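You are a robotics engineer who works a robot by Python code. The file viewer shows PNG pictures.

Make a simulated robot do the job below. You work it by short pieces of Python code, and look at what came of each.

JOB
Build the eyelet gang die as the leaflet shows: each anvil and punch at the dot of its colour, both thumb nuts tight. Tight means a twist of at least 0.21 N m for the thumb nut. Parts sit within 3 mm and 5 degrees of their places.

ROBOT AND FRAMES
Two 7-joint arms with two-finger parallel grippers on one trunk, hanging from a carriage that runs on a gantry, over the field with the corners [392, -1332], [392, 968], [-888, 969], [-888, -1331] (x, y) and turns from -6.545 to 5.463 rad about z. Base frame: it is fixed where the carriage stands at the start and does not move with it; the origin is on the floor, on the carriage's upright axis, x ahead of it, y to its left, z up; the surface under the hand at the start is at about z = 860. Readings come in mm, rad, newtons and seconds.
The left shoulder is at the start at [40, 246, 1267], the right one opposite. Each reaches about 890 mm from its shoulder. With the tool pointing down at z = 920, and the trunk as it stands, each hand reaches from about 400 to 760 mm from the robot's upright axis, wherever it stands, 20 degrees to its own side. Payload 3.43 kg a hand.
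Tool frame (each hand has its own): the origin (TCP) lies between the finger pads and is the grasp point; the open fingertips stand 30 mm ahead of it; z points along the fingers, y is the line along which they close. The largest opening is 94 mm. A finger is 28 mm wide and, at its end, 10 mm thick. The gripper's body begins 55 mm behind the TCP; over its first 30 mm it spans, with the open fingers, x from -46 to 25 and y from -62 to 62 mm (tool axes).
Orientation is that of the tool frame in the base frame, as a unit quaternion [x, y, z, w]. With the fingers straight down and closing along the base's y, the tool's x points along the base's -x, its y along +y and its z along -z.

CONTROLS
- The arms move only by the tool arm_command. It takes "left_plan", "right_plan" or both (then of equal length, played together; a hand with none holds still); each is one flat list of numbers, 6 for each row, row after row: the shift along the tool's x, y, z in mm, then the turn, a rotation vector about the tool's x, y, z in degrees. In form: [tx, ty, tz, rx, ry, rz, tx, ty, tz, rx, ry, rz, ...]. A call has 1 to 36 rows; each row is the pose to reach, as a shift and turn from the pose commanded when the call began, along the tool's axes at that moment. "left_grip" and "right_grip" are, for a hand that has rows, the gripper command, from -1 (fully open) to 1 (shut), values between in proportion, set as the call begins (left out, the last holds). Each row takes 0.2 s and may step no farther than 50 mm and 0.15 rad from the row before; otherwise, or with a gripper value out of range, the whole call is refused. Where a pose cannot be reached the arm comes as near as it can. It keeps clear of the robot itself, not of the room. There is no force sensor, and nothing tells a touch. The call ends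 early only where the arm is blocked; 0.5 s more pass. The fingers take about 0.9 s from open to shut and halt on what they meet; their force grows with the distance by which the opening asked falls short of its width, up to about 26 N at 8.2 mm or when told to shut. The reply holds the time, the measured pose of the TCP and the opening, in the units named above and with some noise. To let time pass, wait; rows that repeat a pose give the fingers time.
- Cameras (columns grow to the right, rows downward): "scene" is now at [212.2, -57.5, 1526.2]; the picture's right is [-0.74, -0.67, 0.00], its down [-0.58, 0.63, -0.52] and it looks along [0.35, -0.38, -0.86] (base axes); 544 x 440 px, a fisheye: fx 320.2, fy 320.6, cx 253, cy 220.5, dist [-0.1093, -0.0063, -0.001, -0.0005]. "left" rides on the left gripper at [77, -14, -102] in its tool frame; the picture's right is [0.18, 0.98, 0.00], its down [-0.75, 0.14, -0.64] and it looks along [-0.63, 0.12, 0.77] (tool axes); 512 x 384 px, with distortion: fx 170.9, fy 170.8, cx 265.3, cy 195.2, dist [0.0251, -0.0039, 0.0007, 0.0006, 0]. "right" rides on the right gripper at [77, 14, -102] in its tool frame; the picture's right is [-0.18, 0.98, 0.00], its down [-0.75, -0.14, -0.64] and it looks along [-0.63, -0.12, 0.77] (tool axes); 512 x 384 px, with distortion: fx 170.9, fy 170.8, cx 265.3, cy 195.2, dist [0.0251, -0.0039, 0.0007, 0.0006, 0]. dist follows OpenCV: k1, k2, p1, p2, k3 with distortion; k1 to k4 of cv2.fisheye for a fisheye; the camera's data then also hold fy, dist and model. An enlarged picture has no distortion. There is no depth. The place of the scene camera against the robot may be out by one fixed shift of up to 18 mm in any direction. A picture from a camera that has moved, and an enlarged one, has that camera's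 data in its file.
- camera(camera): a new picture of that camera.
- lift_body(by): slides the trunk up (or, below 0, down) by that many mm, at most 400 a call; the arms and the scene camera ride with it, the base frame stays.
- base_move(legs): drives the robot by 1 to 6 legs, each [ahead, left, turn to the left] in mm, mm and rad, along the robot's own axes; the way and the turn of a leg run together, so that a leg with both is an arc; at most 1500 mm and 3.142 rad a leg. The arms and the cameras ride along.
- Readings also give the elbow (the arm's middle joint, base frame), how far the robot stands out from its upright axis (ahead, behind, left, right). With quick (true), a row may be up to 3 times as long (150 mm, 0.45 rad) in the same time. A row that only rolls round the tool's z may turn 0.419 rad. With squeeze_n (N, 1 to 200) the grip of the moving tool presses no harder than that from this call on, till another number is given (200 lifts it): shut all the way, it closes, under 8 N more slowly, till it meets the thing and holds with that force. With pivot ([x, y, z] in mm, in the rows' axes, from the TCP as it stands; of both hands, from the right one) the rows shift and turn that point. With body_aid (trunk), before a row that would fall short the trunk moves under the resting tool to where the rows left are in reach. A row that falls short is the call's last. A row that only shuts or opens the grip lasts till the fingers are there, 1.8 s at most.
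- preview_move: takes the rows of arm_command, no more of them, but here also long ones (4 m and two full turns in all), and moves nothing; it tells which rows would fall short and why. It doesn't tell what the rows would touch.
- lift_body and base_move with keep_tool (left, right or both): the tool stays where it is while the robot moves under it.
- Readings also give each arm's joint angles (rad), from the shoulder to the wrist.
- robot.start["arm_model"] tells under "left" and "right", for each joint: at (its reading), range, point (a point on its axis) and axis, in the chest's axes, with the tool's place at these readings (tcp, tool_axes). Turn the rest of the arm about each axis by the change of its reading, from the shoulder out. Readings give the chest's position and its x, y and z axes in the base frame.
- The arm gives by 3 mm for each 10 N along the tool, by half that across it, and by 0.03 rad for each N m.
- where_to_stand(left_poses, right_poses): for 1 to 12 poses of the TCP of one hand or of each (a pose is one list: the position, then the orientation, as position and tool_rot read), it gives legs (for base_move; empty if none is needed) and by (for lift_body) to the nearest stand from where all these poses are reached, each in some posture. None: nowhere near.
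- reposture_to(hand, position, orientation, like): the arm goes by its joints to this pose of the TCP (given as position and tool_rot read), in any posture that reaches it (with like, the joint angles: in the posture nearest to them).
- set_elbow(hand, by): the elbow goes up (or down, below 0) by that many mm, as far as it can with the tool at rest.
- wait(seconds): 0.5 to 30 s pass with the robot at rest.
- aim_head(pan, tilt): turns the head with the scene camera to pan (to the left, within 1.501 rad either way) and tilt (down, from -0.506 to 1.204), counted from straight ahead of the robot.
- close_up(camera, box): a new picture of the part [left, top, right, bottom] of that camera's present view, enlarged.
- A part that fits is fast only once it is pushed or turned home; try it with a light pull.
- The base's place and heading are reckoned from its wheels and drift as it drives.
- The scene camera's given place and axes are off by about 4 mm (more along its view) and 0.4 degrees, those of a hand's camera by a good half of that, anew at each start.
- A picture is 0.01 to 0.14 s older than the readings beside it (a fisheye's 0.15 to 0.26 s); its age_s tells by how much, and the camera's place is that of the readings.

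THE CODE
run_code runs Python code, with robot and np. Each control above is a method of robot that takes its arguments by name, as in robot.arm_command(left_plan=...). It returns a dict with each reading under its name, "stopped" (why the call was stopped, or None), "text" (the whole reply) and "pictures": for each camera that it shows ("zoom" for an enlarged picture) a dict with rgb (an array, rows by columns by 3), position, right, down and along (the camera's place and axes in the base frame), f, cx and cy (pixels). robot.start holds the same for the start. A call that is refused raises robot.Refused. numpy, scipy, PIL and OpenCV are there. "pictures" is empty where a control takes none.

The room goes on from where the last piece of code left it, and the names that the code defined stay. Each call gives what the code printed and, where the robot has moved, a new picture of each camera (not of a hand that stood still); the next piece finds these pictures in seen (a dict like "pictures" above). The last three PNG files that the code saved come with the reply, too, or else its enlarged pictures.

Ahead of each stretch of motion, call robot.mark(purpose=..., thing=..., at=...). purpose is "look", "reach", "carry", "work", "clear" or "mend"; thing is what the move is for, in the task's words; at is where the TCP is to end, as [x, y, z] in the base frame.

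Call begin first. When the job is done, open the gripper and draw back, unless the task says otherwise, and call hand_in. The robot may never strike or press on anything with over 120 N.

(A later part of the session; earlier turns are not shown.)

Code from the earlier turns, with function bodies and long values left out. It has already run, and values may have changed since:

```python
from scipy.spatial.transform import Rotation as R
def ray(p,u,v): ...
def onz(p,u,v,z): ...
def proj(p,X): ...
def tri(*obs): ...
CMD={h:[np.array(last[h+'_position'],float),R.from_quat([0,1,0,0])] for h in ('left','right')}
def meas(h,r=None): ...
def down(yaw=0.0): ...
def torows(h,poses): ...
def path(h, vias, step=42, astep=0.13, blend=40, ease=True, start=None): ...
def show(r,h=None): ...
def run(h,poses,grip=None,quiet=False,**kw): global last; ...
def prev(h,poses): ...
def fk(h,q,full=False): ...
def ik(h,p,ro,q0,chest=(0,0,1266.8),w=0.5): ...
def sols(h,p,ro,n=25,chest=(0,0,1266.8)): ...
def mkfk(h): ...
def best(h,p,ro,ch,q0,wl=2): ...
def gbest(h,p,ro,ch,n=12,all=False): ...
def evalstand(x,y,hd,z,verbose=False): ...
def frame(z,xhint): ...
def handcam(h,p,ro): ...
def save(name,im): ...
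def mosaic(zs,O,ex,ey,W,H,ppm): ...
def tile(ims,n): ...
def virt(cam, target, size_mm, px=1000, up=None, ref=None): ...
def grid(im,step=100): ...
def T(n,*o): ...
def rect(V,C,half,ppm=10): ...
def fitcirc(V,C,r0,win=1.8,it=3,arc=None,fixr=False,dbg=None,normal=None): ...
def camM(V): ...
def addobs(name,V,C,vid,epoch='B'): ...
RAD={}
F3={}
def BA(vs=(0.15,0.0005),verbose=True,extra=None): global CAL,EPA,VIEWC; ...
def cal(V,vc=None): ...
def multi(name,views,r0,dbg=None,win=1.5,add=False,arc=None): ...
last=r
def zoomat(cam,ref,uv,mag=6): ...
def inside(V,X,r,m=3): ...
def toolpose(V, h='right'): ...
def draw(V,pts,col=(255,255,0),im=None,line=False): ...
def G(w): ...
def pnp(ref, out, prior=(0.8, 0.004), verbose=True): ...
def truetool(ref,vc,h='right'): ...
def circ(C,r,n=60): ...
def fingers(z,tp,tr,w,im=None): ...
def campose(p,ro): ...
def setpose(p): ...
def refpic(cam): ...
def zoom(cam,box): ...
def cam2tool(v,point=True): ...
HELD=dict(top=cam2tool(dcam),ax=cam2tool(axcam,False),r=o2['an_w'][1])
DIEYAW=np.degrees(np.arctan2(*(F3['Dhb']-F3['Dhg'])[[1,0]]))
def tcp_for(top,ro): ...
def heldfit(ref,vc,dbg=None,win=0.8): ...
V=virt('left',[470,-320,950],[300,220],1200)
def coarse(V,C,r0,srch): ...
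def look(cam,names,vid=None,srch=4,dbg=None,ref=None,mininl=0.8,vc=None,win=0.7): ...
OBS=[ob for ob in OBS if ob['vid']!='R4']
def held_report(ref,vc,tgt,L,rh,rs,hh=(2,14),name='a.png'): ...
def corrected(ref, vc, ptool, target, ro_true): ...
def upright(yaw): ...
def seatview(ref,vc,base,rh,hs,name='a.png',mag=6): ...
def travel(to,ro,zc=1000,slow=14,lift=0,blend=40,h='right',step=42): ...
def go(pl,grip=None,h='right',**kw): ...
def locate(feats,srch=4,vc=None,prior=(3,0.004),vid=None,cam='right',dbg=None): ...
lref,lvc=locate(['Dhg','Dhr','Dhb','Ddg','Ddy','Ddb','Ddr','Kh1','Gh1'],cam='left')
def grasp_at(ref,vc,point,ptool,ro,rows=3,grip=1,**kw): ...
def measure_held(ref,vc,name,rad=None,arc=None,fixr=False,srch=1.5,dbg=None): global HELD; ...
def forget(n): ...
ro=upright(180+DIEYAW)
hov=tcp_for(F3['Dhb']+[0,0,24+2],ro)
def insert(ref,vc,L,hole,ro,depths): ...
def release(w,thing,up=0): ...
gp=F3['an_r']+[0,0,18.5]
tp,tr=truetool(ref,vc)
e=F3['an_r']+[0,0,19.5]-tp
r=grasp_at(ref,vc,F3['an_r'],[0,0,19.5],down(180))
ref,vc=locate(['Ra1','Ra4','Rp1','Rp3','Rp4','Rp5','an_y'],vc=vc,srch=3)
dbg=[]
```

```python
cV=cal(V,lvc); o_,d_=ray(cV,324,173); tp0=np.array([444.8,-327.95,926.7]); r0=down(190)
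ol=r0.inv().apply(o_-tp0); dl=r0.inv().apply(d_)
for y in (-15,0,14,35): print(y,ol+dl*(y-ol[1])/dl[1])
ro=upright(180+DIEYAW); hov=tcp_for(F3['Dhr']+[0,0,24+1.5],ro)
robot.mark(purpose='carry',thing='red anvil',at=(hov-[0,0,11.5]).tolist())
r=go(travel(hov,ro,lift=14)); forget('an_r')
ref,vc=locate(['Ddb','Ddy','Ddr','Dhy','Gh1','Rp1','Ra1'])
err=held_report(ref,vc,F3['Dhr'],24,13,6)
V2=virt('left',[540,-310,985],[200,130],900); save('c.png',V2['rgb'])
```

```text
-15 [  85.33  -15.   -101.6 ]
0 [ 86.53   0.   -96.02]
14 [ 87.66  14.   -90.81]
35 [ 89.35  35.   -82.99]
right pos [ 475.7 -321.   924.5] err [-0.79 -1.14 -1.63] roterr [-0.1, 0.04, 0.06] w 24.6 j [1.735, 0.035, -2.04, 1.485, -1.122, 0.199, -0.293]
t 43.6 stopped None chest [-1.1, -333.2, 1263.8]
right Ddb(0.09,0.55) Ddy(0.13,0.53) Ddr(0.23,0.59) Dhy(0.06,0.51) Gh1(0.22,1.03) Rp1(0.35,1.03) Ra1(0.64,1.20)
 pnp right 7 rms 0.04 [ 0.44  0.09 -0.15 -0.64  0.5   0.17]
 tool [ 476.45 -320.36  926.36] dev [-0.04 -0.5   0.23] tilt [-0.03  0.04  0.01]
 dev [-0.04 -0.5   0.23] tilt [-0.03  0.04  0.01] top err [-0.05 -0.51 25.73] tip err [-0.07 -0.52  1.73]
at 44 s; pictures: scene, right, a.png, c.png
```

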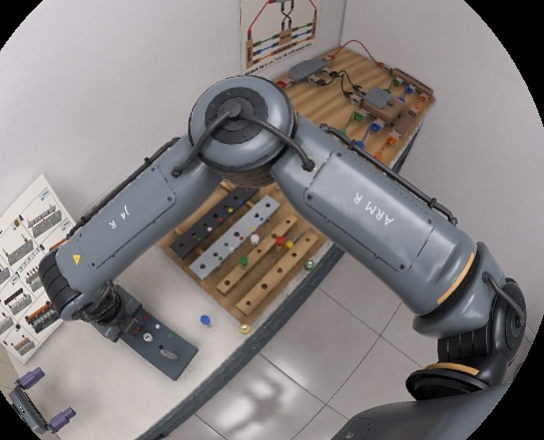

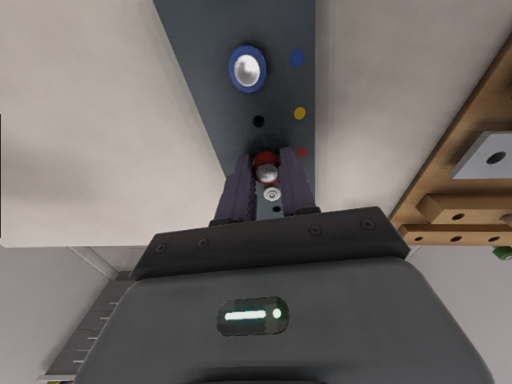

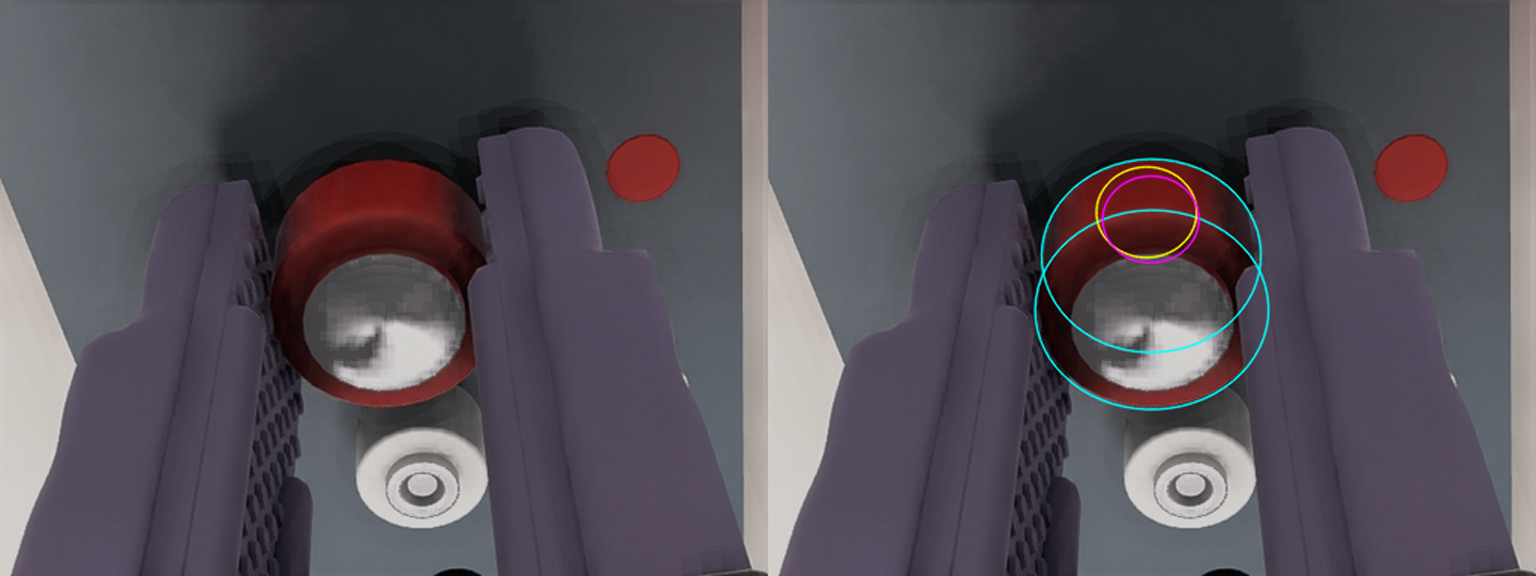

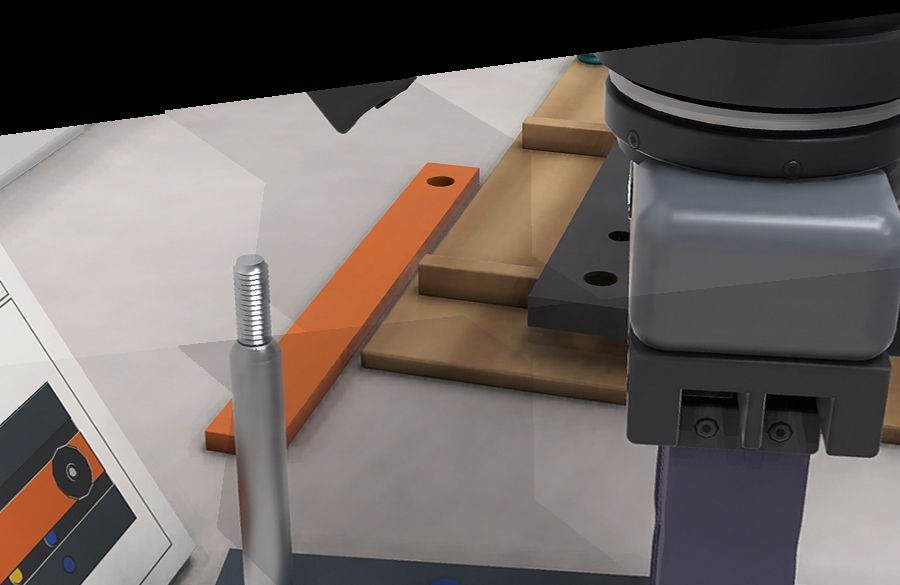

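```python
r=insert(ref,vc,24,F3['Dhr'],ro,(-0.8,3,8,12.2))
ref,vc=locate(['Ddb','Ddy','Ddr','Dhy','Gh1','Rp1'],vc=vc+[0,1.5,-2,0,0,0])
err=held_report(ref,vc,F3['Dhr'],24,13,6)
```

```text
right pos [ 476.4 -318.9  913.9] err [-0.13  0.46  1.7 ] roterr [-0.13, 0.08, 0.07] w 24.6 j [1.714, 0.024, -2.051, 1.468, -1.112, 0.188, -0.298]
t 44.8 stopped None chest [-1.0, -333.3, 1264.0]
Gh1 not in view
right Ddb(0.03,-0.48) Ddy(-0.04,-0.48) Ddr(-0.05,-0.43) Dhy(-0.10,-0.45) Rp1(-0.08,-0.33)
 pnp right 5 rms 0.03 [-0.12  1.43 -2.03 -1.12  1.45  0.24]
 tool [ 476.62 -319.42  914.76] dev [ 0.09 -0.06  2.56] tilt [-0.07  0.07  0.04]
 dev [ 0.09 -0.06  2.56] tilt [-0.07  0.07  0.04] top err [ 0.12  0.43 14.13] tip err [ 0.11  0.41 -9.87]
at 45 s; pictures: scene, right, a.png
```

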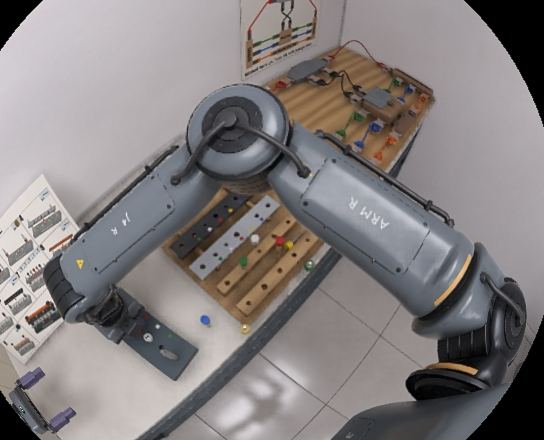

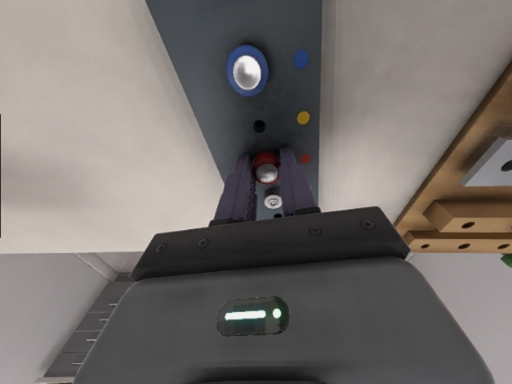

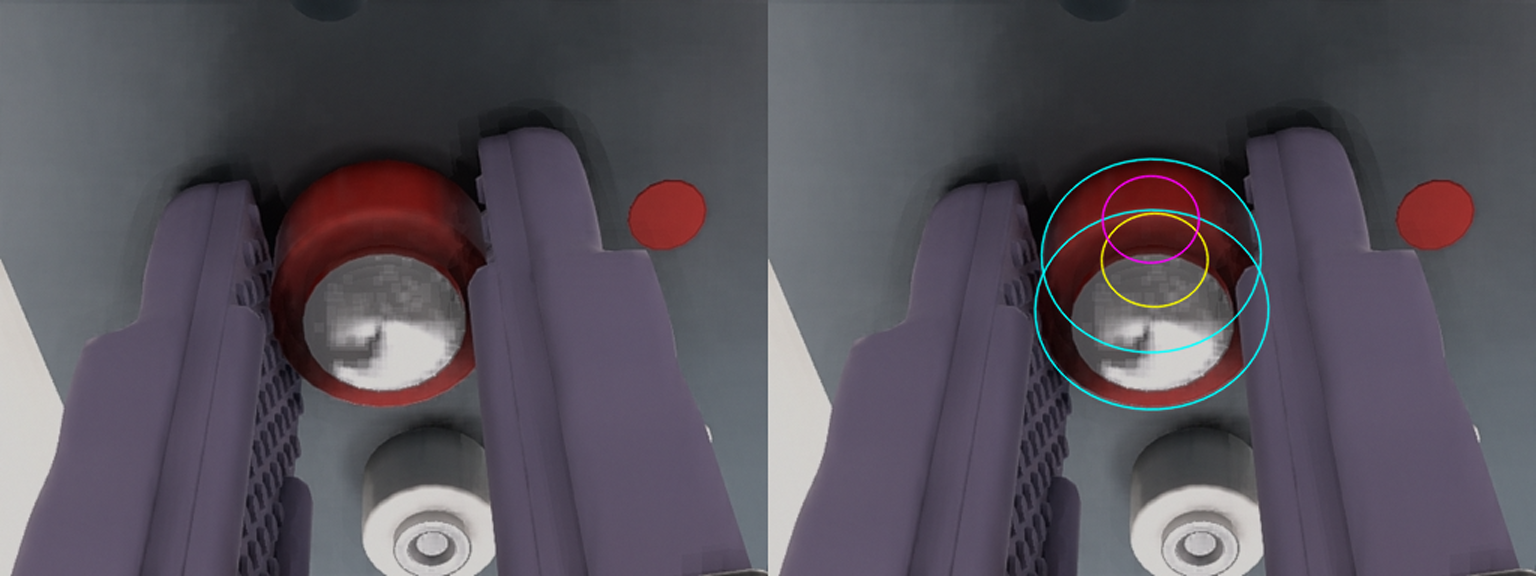

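```python
r=release(38,'red anvil'); print(r['right_width'])
gp=F3['an_y']+[0,0,18.5]
robot.mark(purpose='reach',thing='yellow anvil',at=gp.tolist())
r=go(travel(gp,down(180),zc=990))
F3['Ra2']=F3['Ra1']+(F3['Ra4']-F3['Ra1'])/3; RAD['Ra2']=6.6
ref,vc=locate(['Ra1','Ra4','Rp1','Ra2','Ddg','Dhg','an_g','an_y'])
tp,tr=truetool(ref,vc); e=F3['an_y']+[0,0,19.5]-tp; print(e)
assert np.linalg.norm(e)<4
r=grasp_at(ref,vc,F3['an_y'],[0,0,19.5],down(180))
ref,vc=locate(['Ra1','Ra4','Rp1','Ra2','Ddg','Dhg','an_g'],vc=vc,srch=3)
dbg=[]; z,C=measure_held(ref,vc,'an_y',dbg=dbg); save('b.png',dbg[0])
err=held_report(ref,vc,F3['an_y']-[0,0,24],24,10,4.5)
```

```text
37.4
right pos [ 316.2 -487.4  903.5] err [ 0.32 -1.73  1.6 ] roterr [-0.0, -0.11, -0.11] w 38.5 j [1.7, 0.578, -2.101, 2.271, -1.143, -0.204, 0.047]
t 48.7 stopped None chest [-0.7, -333.2, 1268.3]
Ra4 not in view
Rp1 not in view
Ddg not in view
Dhg not in view
an_g not in view
right Ra1(0.27,1.17) Ra2(0.37,1.76) an_y(0.66,0.57)
 pnp right 3 rms 0.02 [ 0.76  0.59 -1.42 -0.33 -0.71  1.06]
 tool [ 316.17 -486.41  903.39] dev [ 0.3  -0.74  1.49] tilt [-0.    0.02 -0.07]
[-0.3   0.74 -0.49]
right pos [ 315.2 -485.8  902.7] err [-0.38 -0.88  1.29] roterr [-0.0, -0.09, -0.19] w 19.0 j [1.7, 0.574, -2.1, 2.272, -1.143, -0.206, 0.052]
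t 49.3 stopped None chest [-0.7, -333.2, 1268.3]
Ra4 not in view
Rp1 not in view
Ddg not in view
Dhg not in view
an_g not in view
right Ra1(0.58,-0.41) Ra2(0.67,-0.42)
 pnp right 2 rms 0.02 [ 0.42  1.03 -0.85  0.02 -0.5   2.3 ]
 tool [ 315.27 -485.24  902.73] dev [-0.31 -0.32  1.31] tilt [-0.06  0.01 -0.12]
 held [ 0.66  0.42 19.32] moved [ 0.05 -0.02  0.  ] r 6.02 inl 0.94
 dev [-0.31 -0.32  1.31] tilt [-0.06  0.01 -0.12] top err [ 0.05 -0.02 24.  ] tip err [ 0.05 -0.02  0.  ]
at 49 s; pictures: scene, right, b.png, a.png
```

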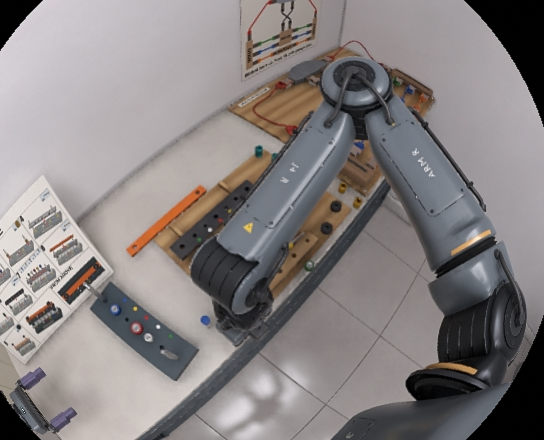

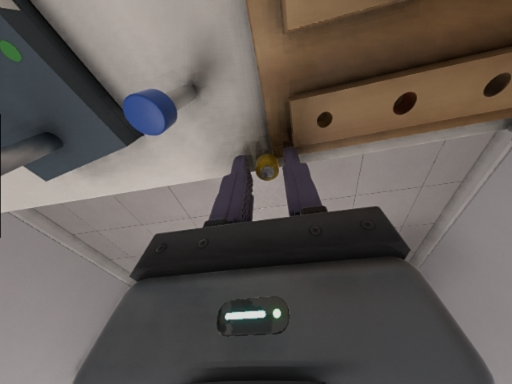

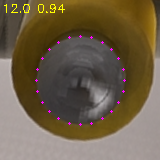

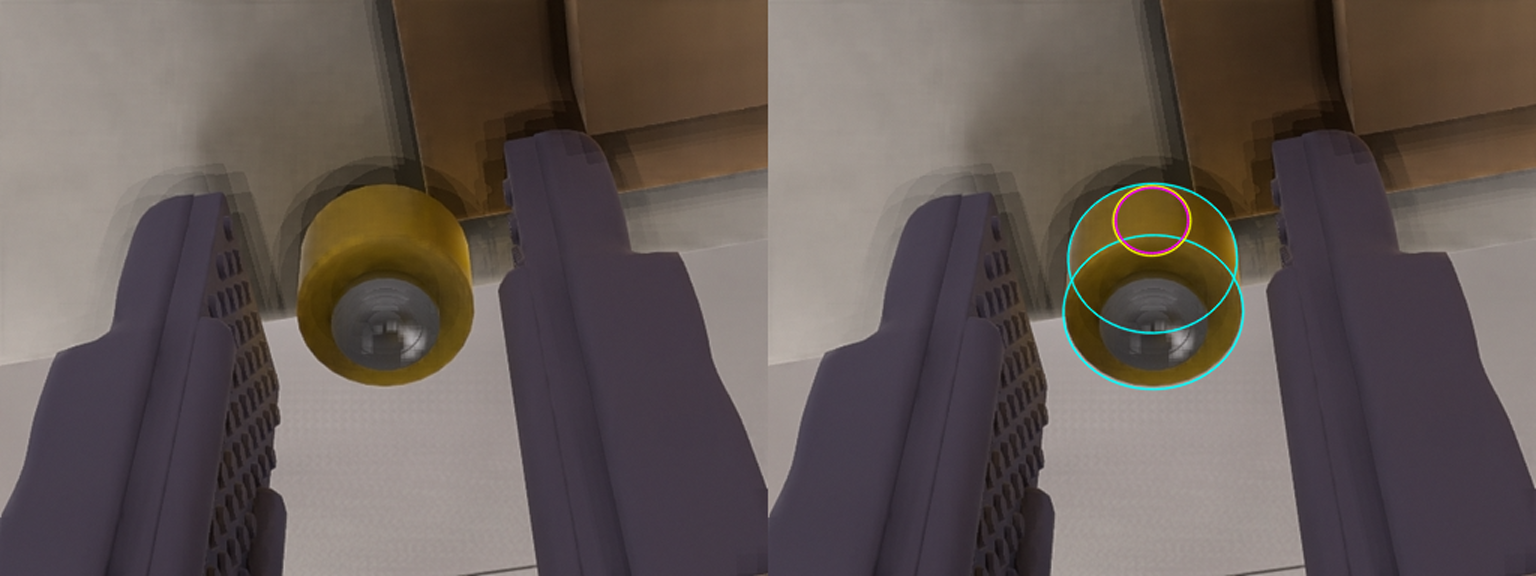

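```python
print(ref['age_s'])
def settle():
    global last
    last=robot.wait(seconds=0.5); return last
r=settle(); print(r['right_width'])
RAD['pu_b']=8.7
ref,vc=locate(['Ra1','Ra2','pu_b'],vc=vc,srch=3); print(ref['age_s'])
dbg=[]; z,C=measure_held(ref,vc,'an_y',dbg=dbg); save('b.png',dbg[0])
err=held_report(ref,vc,F3['an_y']-[0,0,24],24,10,4.5)
```

```text
0.139
18.7
right Ra1(0.04,-0.06) Ra2(0.06,-0.06) pu_b(0.02,0.33)!
 pnp right 2 rms 0.02 [ 0.38  1.07 -0.79  0.   -0.47  2.17]
 tool [ 315.21 -485.2   902.71] dev [-0.37 -0.27  1.3 ] tilt [-0.06  0.01 -0.11]
0.115
 held [ 0.63  0.16 19.31] moved [-0.04  0.29  0.  ] r 6.03 inl 0.86
 dev [-0.37 -0.27  1.3 ] tilt [-0.06  0.01 -0.11] top err [-0.04  0.29 24.  ] tip err [-0.04  0.29  0.  ]
at 50 s; pictures: scene, b.png, a.png
```

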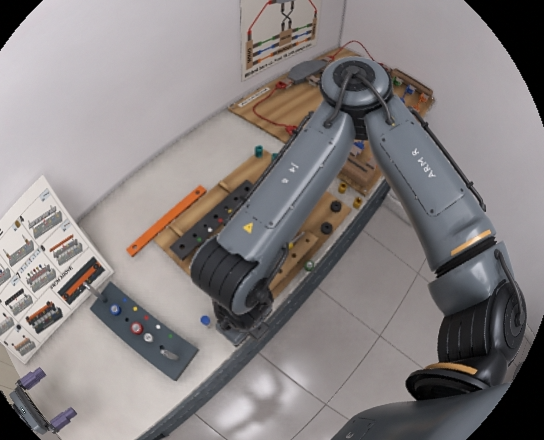

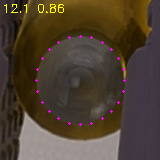

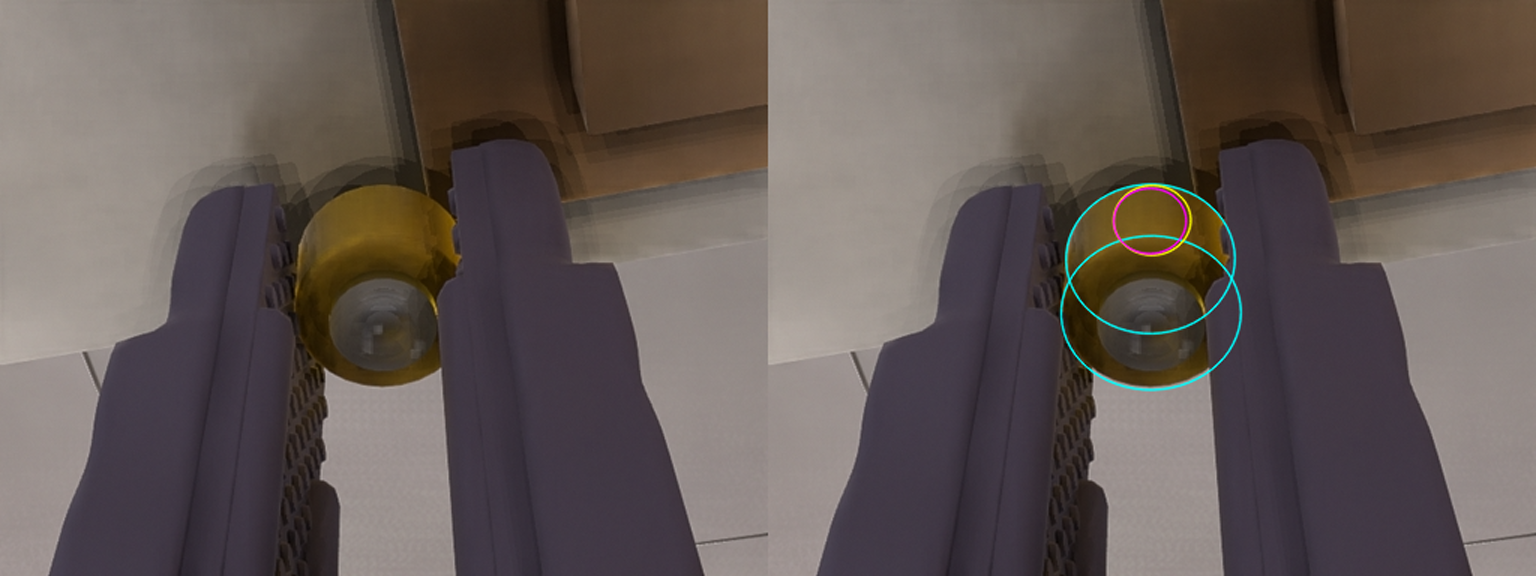

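```python
ro=upright(180+DIEYAW); hov=tcp_for(F3['Dhy']+[0,0,24+1.5],ro)
robot.mark(purpose='carry',thing='yellow anvil',at=(hov-[0,0,11.5]).tolist())
r=go(travel(hov,ro,zc=995)); forget('an_y')
ref,vc=locate(['Ddb','Ddy','Gh1','Rp1','Ra1','Kh1','Gdg'])
err=held_report(ref,vc,F3['Dhy'],24,10,4.5)
```

```text
right pos [ 508.8 -315.   926.2] err [-0.47 -1.   -0.16] roterr [-0.18, -0.0, 0.06] w 18.7 j [1.733, -0.019, -2.065, 1.332, -1.122, 0.272, -0.38]
t 52.8 stopped None chest [-0.8, -332.4, 1262.3]
Kh1 not in view
right Ddb(1.21,1.19) Ddy(1.53,1.30) Gh1(1.69,3.53) Rp1(2.62,4.10) Ra1(3.42,4.66)! Gdg(1.79,4.15)
 pnp right 5 rms 0.03 [ 0.67  1.46 -0.52 -0.91  2.54 -1.3 ]
 tool [ 508.38 -314.98  927.76] dev [-0.89 -0.98  1.41] tilt [-0.06  0.05  0.15]
 dev [-0.89 -0.98  1.41] tilt [-0.06  0.05  0.15] top err [-0.91 -1.   26.91] tip err [-0.93 -1.03  2.91]
at 53 s; pictures: scene, right, a.png
```

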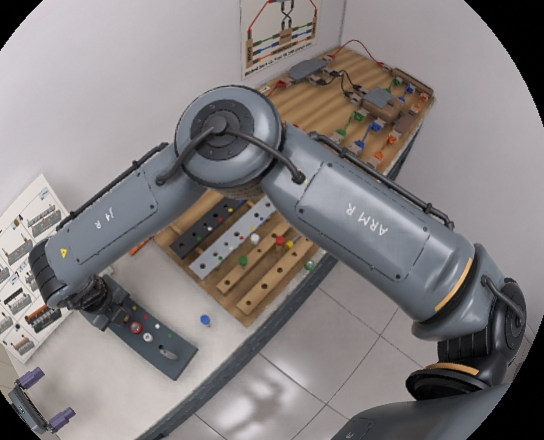

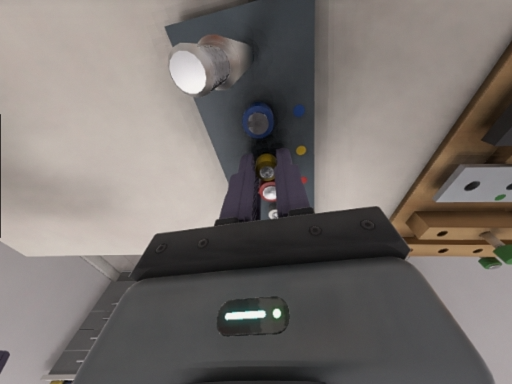

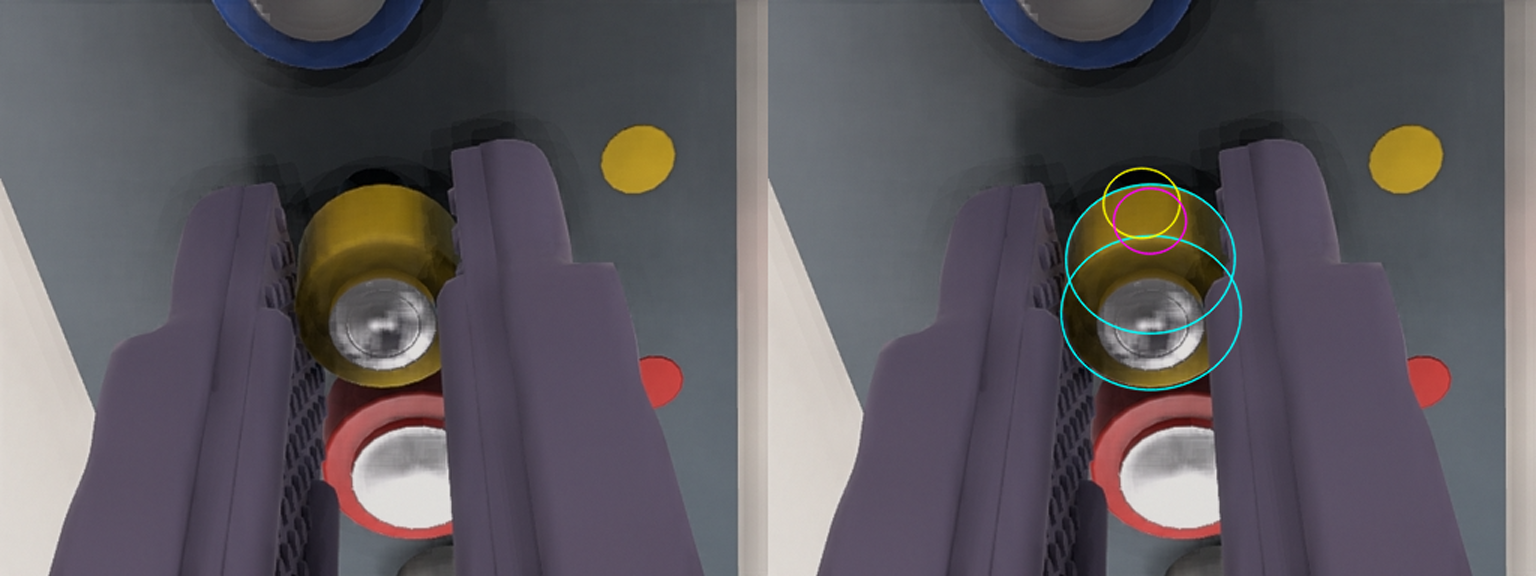

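```python
r=settle()
ref,vc=locate(['Ddb','Ddy','Gh1','Rp1','Gdg'],vc=vc,srch=2.5)
err=held_report(ref,vc,F3['Dhy'],24,10,4.5)
```

```text
right Ddb(-0.12,-0.18) Ddy(-0.17,-0.20) Gh1(-0.30,-0.71) Rp1(-0.46,-0.65) Gdg(-0.34,-0.80)
 pnp right 5 rms 0.02 [ 0.64  1.18 -0.37 -1.44  1.97 -1.57]
 tool [ 508.45 -314.87  927.51] dev [-0.81 -0.87  1.16] tilt [-0.03  0.08  0.14]
 dev [-0.81 -0.87  1.16] tilt [-0.03  0.08  0.14] top err [-0.84 -0.88 26.66] tip err [-0.88 -0.89  2.66]
at 53 s; pictures: scene, a.png
```

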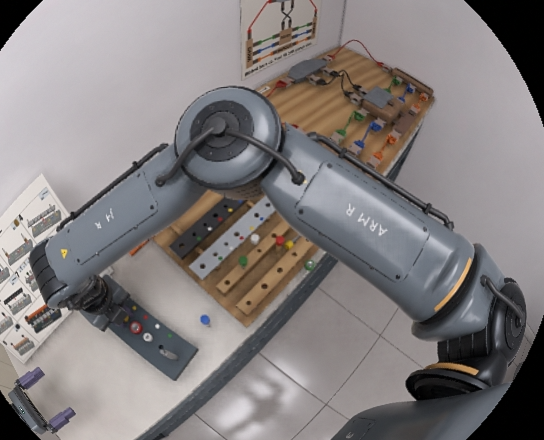

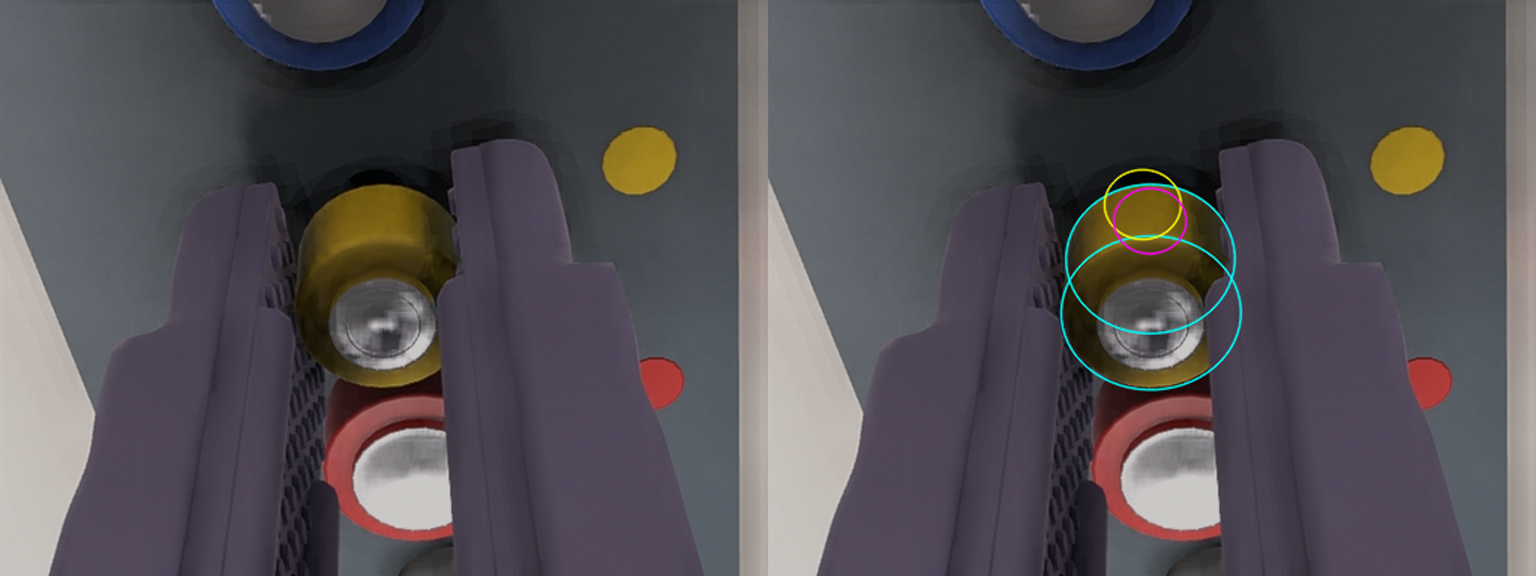

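```python
r=insert(ref,vc,24,F3['Dhy']+[-0.12,-0.12,0],ro,(-1.6,-0.5,3,8,12))
ref,vc=locate(['Ddb','Ddy','Gh1','Rp1','Gdg'],vc=vc+[0,1,-1.5,0,0,0])
err=held_report(ref,vc,F3['Dhy'],24,10,4.5)
```

```text
right pos [ 508.3 -313.8  914.6] err [-1.66 -0.55  2.9 ] roterr [-0.21, 0.2, 0.2] w 18.7 j [1.709, -0.03, -2.077, 1.309, -1.11, 0.262, -0.387]
t 54.5 stopped None chest [-0.7, -332.4, 1262.4]
Gdg not in view
right Ddb(1.01,-0.06) Ddy(1.54,0.09) Gh1(2.09,3.51) Rp1(3.76,4.34)
 pnp right 4 rms 0.02 [-0.09  3.69 -3.25 -3.    4.19 -2.3 ]
 tool [ 508.91 -313.67  916.8 ] dev [-1.05 -0.41  5.09] tilt [-0.1   0.17  0.26]
 dev [-1.05 -0.41  5.09] tilt [-0.1   0.17  0.26] top err [-0.39  0.31 15.94] tip err [-0.43  0.28 -8.06]
at 55 s; pictures: scene, right, a.png
```

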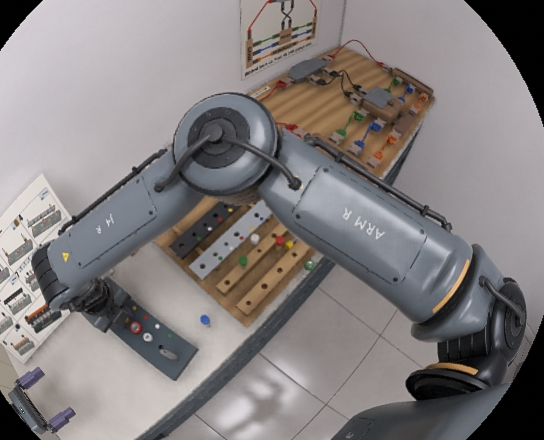

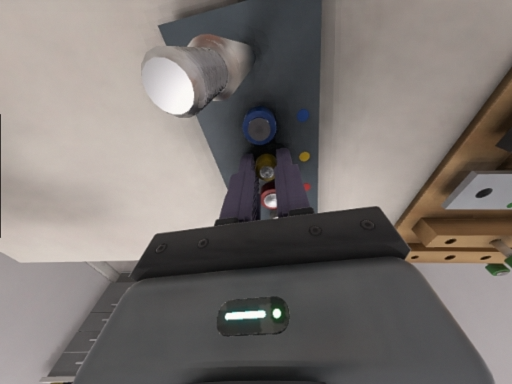

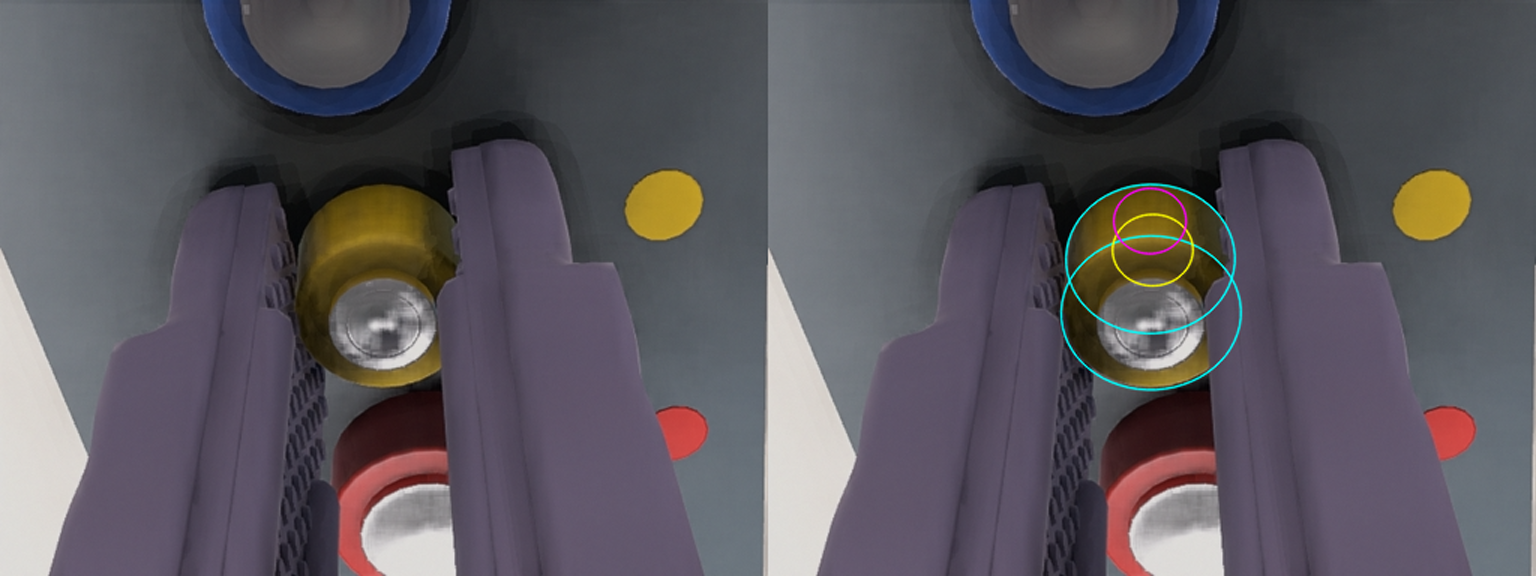

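```python
r=release(38,'yellow anvil'); print(r['right_width'])
def yawof(r): 
    x=r.apply([-1,0,0]); return np.degrees(np.arctan2(x[1],x[0]))
def travel2(to,ro,dyaw,zc=1000,slow=14,lift=0,blend=40,step=42,rstep=0.33,h='right',via=None):
    # like travel, with a roll of dyaw degrees spread over the high part of the way
    p0,r0=CMD[h]; to=np.array(to,float); pl=[]; st=(p0,r0)
    if lift:
        pl=path(h,[(p0+[0,0,lift],r0)],step=max(8,lift/2+.1),ease=False); st=pl[-1]
    a=np.r_[p0[:2],max(zc,st[0][2]+1)]; b=np.r_[to[:2],max(zc,to[2]+slow+1)]
    mid=(a+b)/2 if via is None else np.array(via,float)
    fr=np.linalg.norm(mid-a)/(np.linalg.norm(mid-a)+np.linalg.norm(b-mid))
    rm=R.from_euler('z',dyaw*fr,degrees=True)*r0
    pl+=path(h,[(a,r0),(mid,rm),(b,ro),(to+[0,0,slow],ro)],start=st,blend=blend,step=step,astep=rstep)
    if slow: pl+=[(to+[0,0,slow*0.3],ro),(to,ro)]
    return pl
gp=F3['an_g']+[0,0,18.5]
robot.mark(purpose='reach',thing='green anvil',at=gp.tolist())
pl=travel2(gp,down(8),8-190.04,zc=995); print(len(pl))
try:
    r=go(pl)
except robot.Refused as e:
    print('refused',e); pl=travel2(gp,down(8),8-190.04,zc=995,rstep=0.135); print(len(pl)); r=go(pl)
for k,rad in ((3,6.1),(5,4.6)): F3['Ra%d'%k]=F3['Ra1']+(F3['Ra4']-F3['Ra1'])*(k-1)/3; RAD['Ra%d'%k]=rad
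ref,vc=locate(['Ra1','Ra2','Ra3','Ra5','an_g'])
```

```text
38.1
17
PREVIEW 17 right hand would fall short: row 13, 14, 15, 16, 17 (row 13: joint 3, 7 at its end (1 is at the shoulder); short by 6.0 mm and 0.803 rad; another posture of the arm reaches the last pose; with body_aid the robot looks for a place from which the rows are in reach)
Traceback (most recent call last):
  File "code55", line 21, in <module>
    r=go(pl)
  File "code44", line 11, in go
    if 'every row' not in t: print('PREVIEW',len(pl),t); raise RuntimeError('not in reach')
                                                         ^^^^^^^^^^^^^^^^^^^^^^^^^^^^^^^^^^
RuntimeError: not in reach
at 56 s; pictures: scene, right
```

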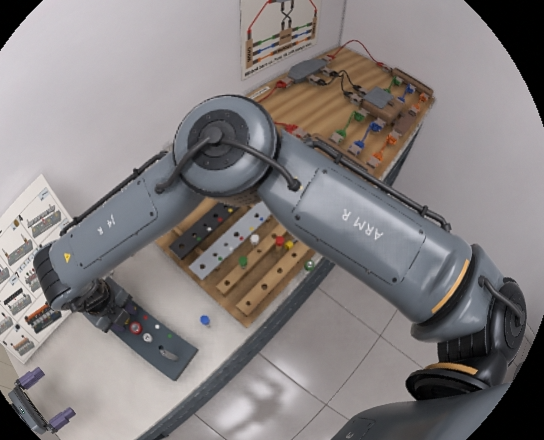

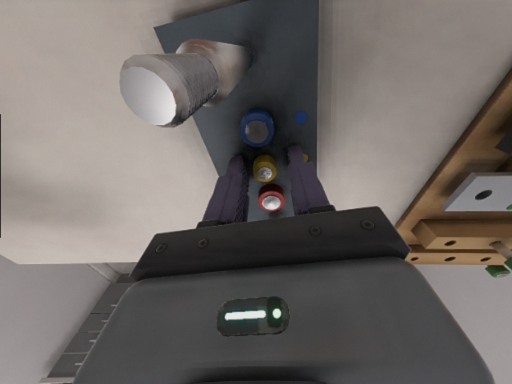

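```python
def simj(pl,h='right'):
    q=np.array(last[h+'_joint angles']); ch=np.array(last['chest position']); out=[]
    for p,ro in pl:
        q,e,m,j=best(h,p,ro,ch,q); out.append((p,round(yawof(ro)),round(e,1),np.round(q,2).tolist()))
    return out
for a in simj(pl): print(*a)
for yaw,zc in ((14,995),(14,975),(25,975)):
    pl=travel2(gp,down(yaw),yaw-190.04,zc=zc); print(yaw,zc,len(pl),robot.preview_move(right_plan=torows('right',pl))['text'])
```

```text
[ 509.96 -313.25  934.75] -170 0.0 [1.75, -0.01, -2.06, 1.34, -1.13, 0.28, -0.37]
[ 508.55 -315.83  973.73] -170 0.0 [1.85, 0.0, -2.07, 1.4, -1.12, 0.35, -0.33]
[ 497.85 -335.42  993.31] 180 0.0 [1.91, 0.07, -2.07, 1.51, -1.11, 0.36, -0.12]
[ 478.56 -370.72  995.  ] 162 0.0 [1.94, 0.18, -2.07, 1.67, -1.11, 0.32, 0.22]
[ 458.47 -407.5   995.  ] 144 0.0 [1.96, 0.3, -2.08, 1.81, -1.11, 0.27, 0.54]
[ 438.38 -444.28  995.  ] 126 0.0 [1.97, 0.42, -2.09, 1.94, -1.12, 0.22, 0.85]
[ 418.28 -481.06  995.  ] 108 0.0 [1.99, 0.54, -2.1, 2.05, -1.14, 0.18, 1.15]
[ 398.19 -517.84  995.  ] 90 0.0 [2.01, 0.66, -2.12, 2.15, -1.17, 0.15, 1.43]
[ 378.09 -554.62  995.  ] 72 0.0 [2.04, 0.79, -2.14, 2.24, -1.2, 0.11, 1.69]
[ 358.  -591.4  995. ] 54 0.0 [2.07, 0.94, -2.18, 2.31, -1.24, 0.09, 1.93]
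[ 337.91 -628.18  995.  ] 36 0.0 [2.12, 1.09, -2.22, 2.37, -1.29, 0.06, 2.15]
[ 318.6  -663.53  993.37] 18 0.0 [2.17, 1.25, -2.26, 2.4, -1.36, 0.04, 2.35]
[ 307.9  -683.11  973.77] 8 0.1 [2.08, 1.34, -2.22, 2.39, -1.39, -0.03, 2.44]
[ 306.54 -685.6   934.69] 8 0.0 [1.84, 1.35, -2.11, 2.34, -1.33, -0.15, 2.38]
[ 306.54 -685.6   915.83] 8 0.0 [1.72, 1.35, -2.05, 2.31, -1.3, -0.2, 2.36]
[ 306.54 -685.6   906.03] 8 0.0 [1.66, 1.34, -2.02, 2.29, -1.28, -0.22, 2.34]
[ 306.54 -685.6   901.83] 8 0.0 [1.64, 1.34, -2.01, 2.29, -1.27, -0.23, 2.34]
14 995 17 every row is in reach
14 975 17 every row is in reach
25 975 17 every row is in reach
at 56 s; pictures: scene
```

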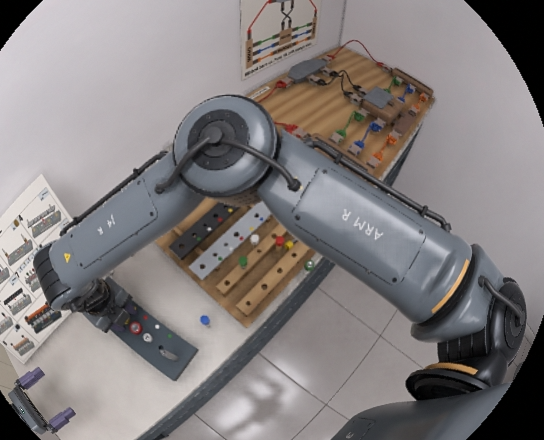

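```python
def torows(h,poses):
    p0,r0=CMD[h]; out=[]; pv=np.zeros(3)
    for p,r in poses:
        v=(r0.inv()*r).as_rotvec(degrees=True); n=np.linalg.norm(v)
        if n>90:
            v2=v*(n-360)/n
            if np.linalg.norm(v2-pv)<np.linalg.norm(v-pv): v=v2
        pv=v; out+=list(r0.inv().apply(np.array(p,float)-p0))+list(v)
    return [float(x) for x in out]
pl=travel2(gp,down(14),14-190.04,zc=995)
try:
    r=go(pl)
except robot.Refused as e:
    print('refused',e); pl=travel2(gp,down(14),14-190.04,zc=995,rstep=0.135); print(len(pl)); r=go(pl)
for k,rad in ((3,6.1),(5,4.6)): F3['Ra%d'%k]=F3['Ra1']+(F3['Ra4']-F3['Ra1'])*(k-1)/3; RAD['Ra%d'%k]=rad
ref,vc=locate(['Ra1','Ra2','Ra3','Ra5','an_g'])
```

```text
refused row 3 steps farther than a row can; nothing moved
30
right pos [ 305.9 -686.7  901.3] err [-0.64 -1.1  -0.53] roterr [0.1, 0.13, 0.02] w 38.3 j [1.791, 1.311, -2.204, 2.278, -1.206, -0.223, 2.227]
t 61.8 stopped None chest [-1.1, -331.5, 1265.7]
right Ra1(-0.21,-1.00) Ra2(-1.49,3.79)! Ra3(1.79,-3.40)! Ra5(-3.98,-4.12)! an_g(0.17,0.87)
 pnp right 2 rms 0.00 [-0.93  0.04 -1.89 -0.02  0.45 -0.42]
 tool [ 305.41 -686.54  903.31] dev [-1.13 -0.95  1.48] tilt [ 0.   -0.    0.03]
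at 62 s; pictures: scene, right, 496_zoom.png, 497_zoom.png, 498_zoom.png
```

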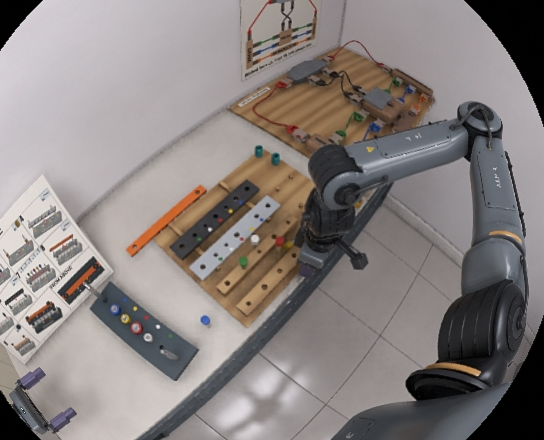

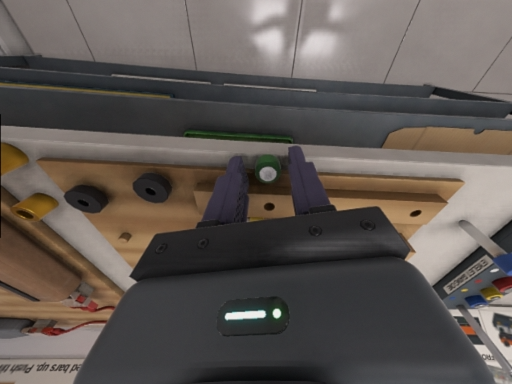

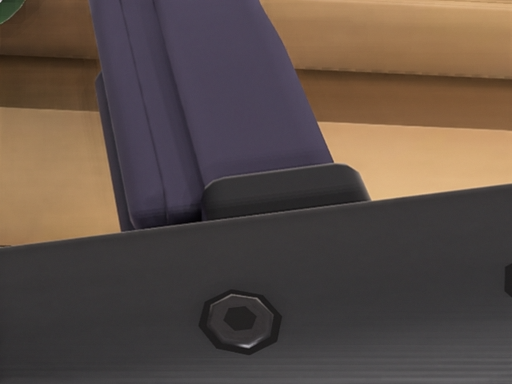

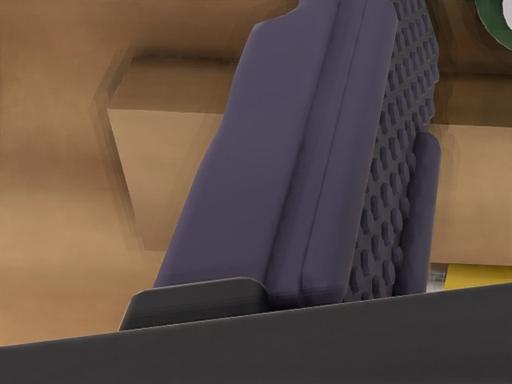

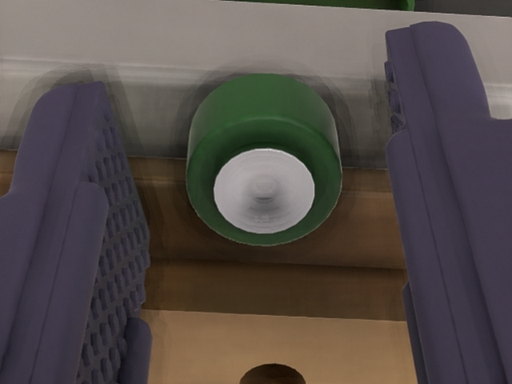

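```python
ref,vc=locate(['Ra1','Ra4','an_g'],vc=vc,srch=2)
r=grasp_at(ref,vc,F3['an_g'],[0,0,19.5],down(14),rows=4)
ref,vc=locate(['Ra1','Ra4'],vc=vc,srch=2,prior=(2,0.002))
dbg=[]; z,C=measure_held(ref,vc,'an_g',dbg=dbg); save('b.png',dbg[0])
err=held_report(ref,vc,F3['an_g']-[0,0,24],24,11,5)
ro=upright(20); hov=tcp_for(F3['Dhg']+[0,0,24+1.5],ro)
pl=travel(hov,ro,zc=1000)
for a in simj(pl)[-8:]: print(*a)
print(robot.preview_move(right_plan=torows('right',pl))['text'])
```

```text
right Ra1(0.01,0.00) Ra4(0.03,-0.08) an_g(0.00,-0.00)
 pnp right 3 rms 0.02 [-1.05 -0.07 -1.65 -0.62  1.5  -0.42]
 tool [ 305.54 -686.52  903.1 ] dev [-1.   -0.92  1.26] tilt [ 0.05 -0.03  0.07]
right pos [ 306.9 -686.4  902.6] err [-0.64 -1.72  1.03] roterr [0.15, 0.1, 0.1] w 20.7 j [1.792, 1.306, -2.201, 2.278, -1.208, -0.218, 2.232]
t 62.7 stopped None chest [-1.0, -331.5, 1265.7]
right Ra1(-1.00,-1.43) Ra4(-1.06,-0.50)
 pnp right 2 rms 0.01 [-0.4   0.76 -2.25 -0.14  0.21 -0.53]
 tool [ 306.71 -685.1   903.79] dev [-0.82 -0.43  2.23] tilt [-0.01 -0.01  0.03]
 held [ 0.43  0.03 20.46] moved [-0.26  0.4   0.  ] r 7.08 inl 1.00
 dev [-0.82 -0.43  2.23] tilt [-0.01 -0.01  0.03] top err [-0.26  0.4  24.  ] tip err [-0.26  0.4   0.  ]
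[ 376.25 -447.94 1000.  ] 18 0.0 [1.95, 0.49, -2.01, 2.16, -1.18, 0.14, 2.88]
[ 387.49 -409.2  1000.  ] 19 0.0 [1.93, 0.37, -1.98, 2.07, -1.18, 0.17, 2.9]
[ 398.74 -370.46 1000.  ] 19 0.0 [1.91, 0.26, -1.95, 1.96, -1.19, 0.19, 2.9]
[ 407.95 -338.73  992.69] 20 0.0 [1.87, 0.17, -1.94, 1.85, -1.19, 0.2, 2.89]
[ 409.99 -331.7   959.67] 20 0.0 [1.78, 0.14, -1.94, 1.8, -1.2, 0.13, 2.86]
[ 409.99 -331.7   941.51] 20 0.0 [1.74, 0.14, -1.95, 1.78, -1.2, 0.09, 2.84]
[ 409.99 -331.7   931.71] 20 0.0 [1.71, 0.14, -1.95, 1.76, -1.2, 0.07, 2.83]
[ 409.99 -331.7   927.51] 20 0.0 [1.7, 0.14, -1.95, 1.76, -1.2, 0.06, 2.83]
every row is in reach
at 63 s; pictures: scene, right, b.png, a.png
```

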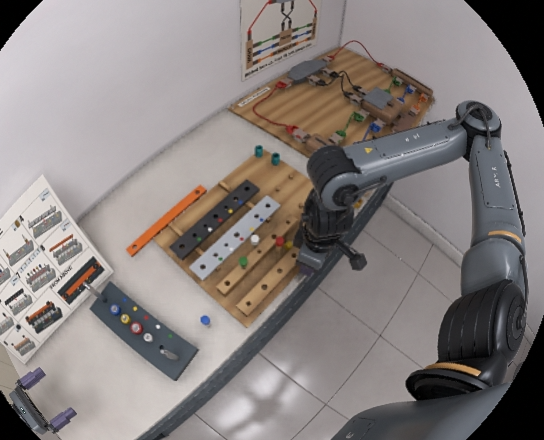

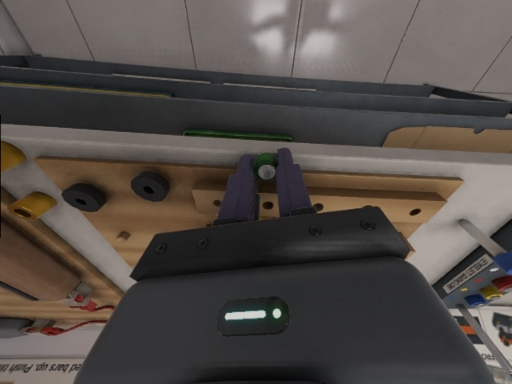

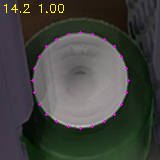

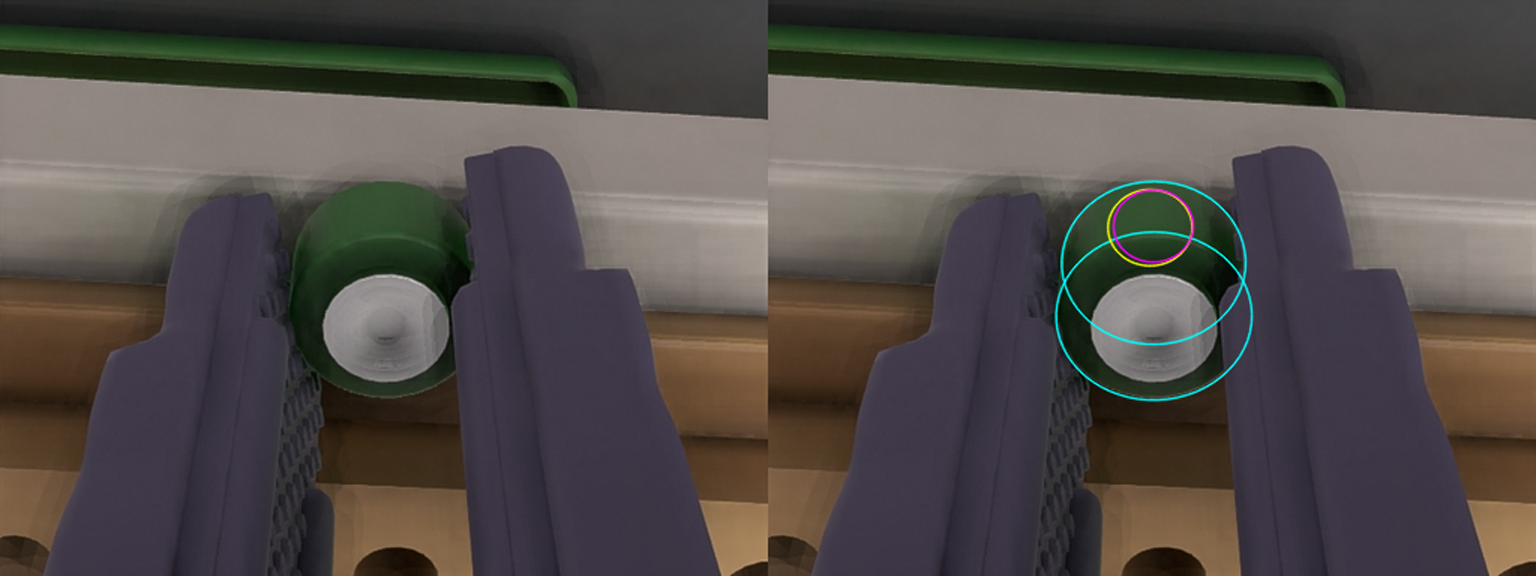

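```python
ref=refpic('right'); dbg=[]
o=look('right',['Ra1','Ra4','Ra3','Ra5','nut1','nut2'],ref=ref,vc=vc,srch=1.5,mininl=0.55,dbg=dbg)
vc=pnp(ref,o,prior=(2,0.003)); print(truetool(ref,vc)[0])
z,C=measure_held(ref,vc,'an_g',dbg=dbg); save('b.png',tile(dbg,7))
```

```text
right Ra1(-0.06,-0.05) Ra4(-0.00,-0.03) Ra3(-0.05,0.20) Ra5(-0.00,-0.46) nut1(-0.93,-0.35) nut2(-0.57,-1.43)
 pnp right 6 rms 0.19 [-1.2   1.31 -1.41  1.95  4.97 -2.32]
[ 307.46 -685.26  903.34]
 held [ 0.72  0.08 20.01] moved [0.16 0.26 0.  ] r 7.04 inl 1.00
at 63 s; pictures: b.png
```

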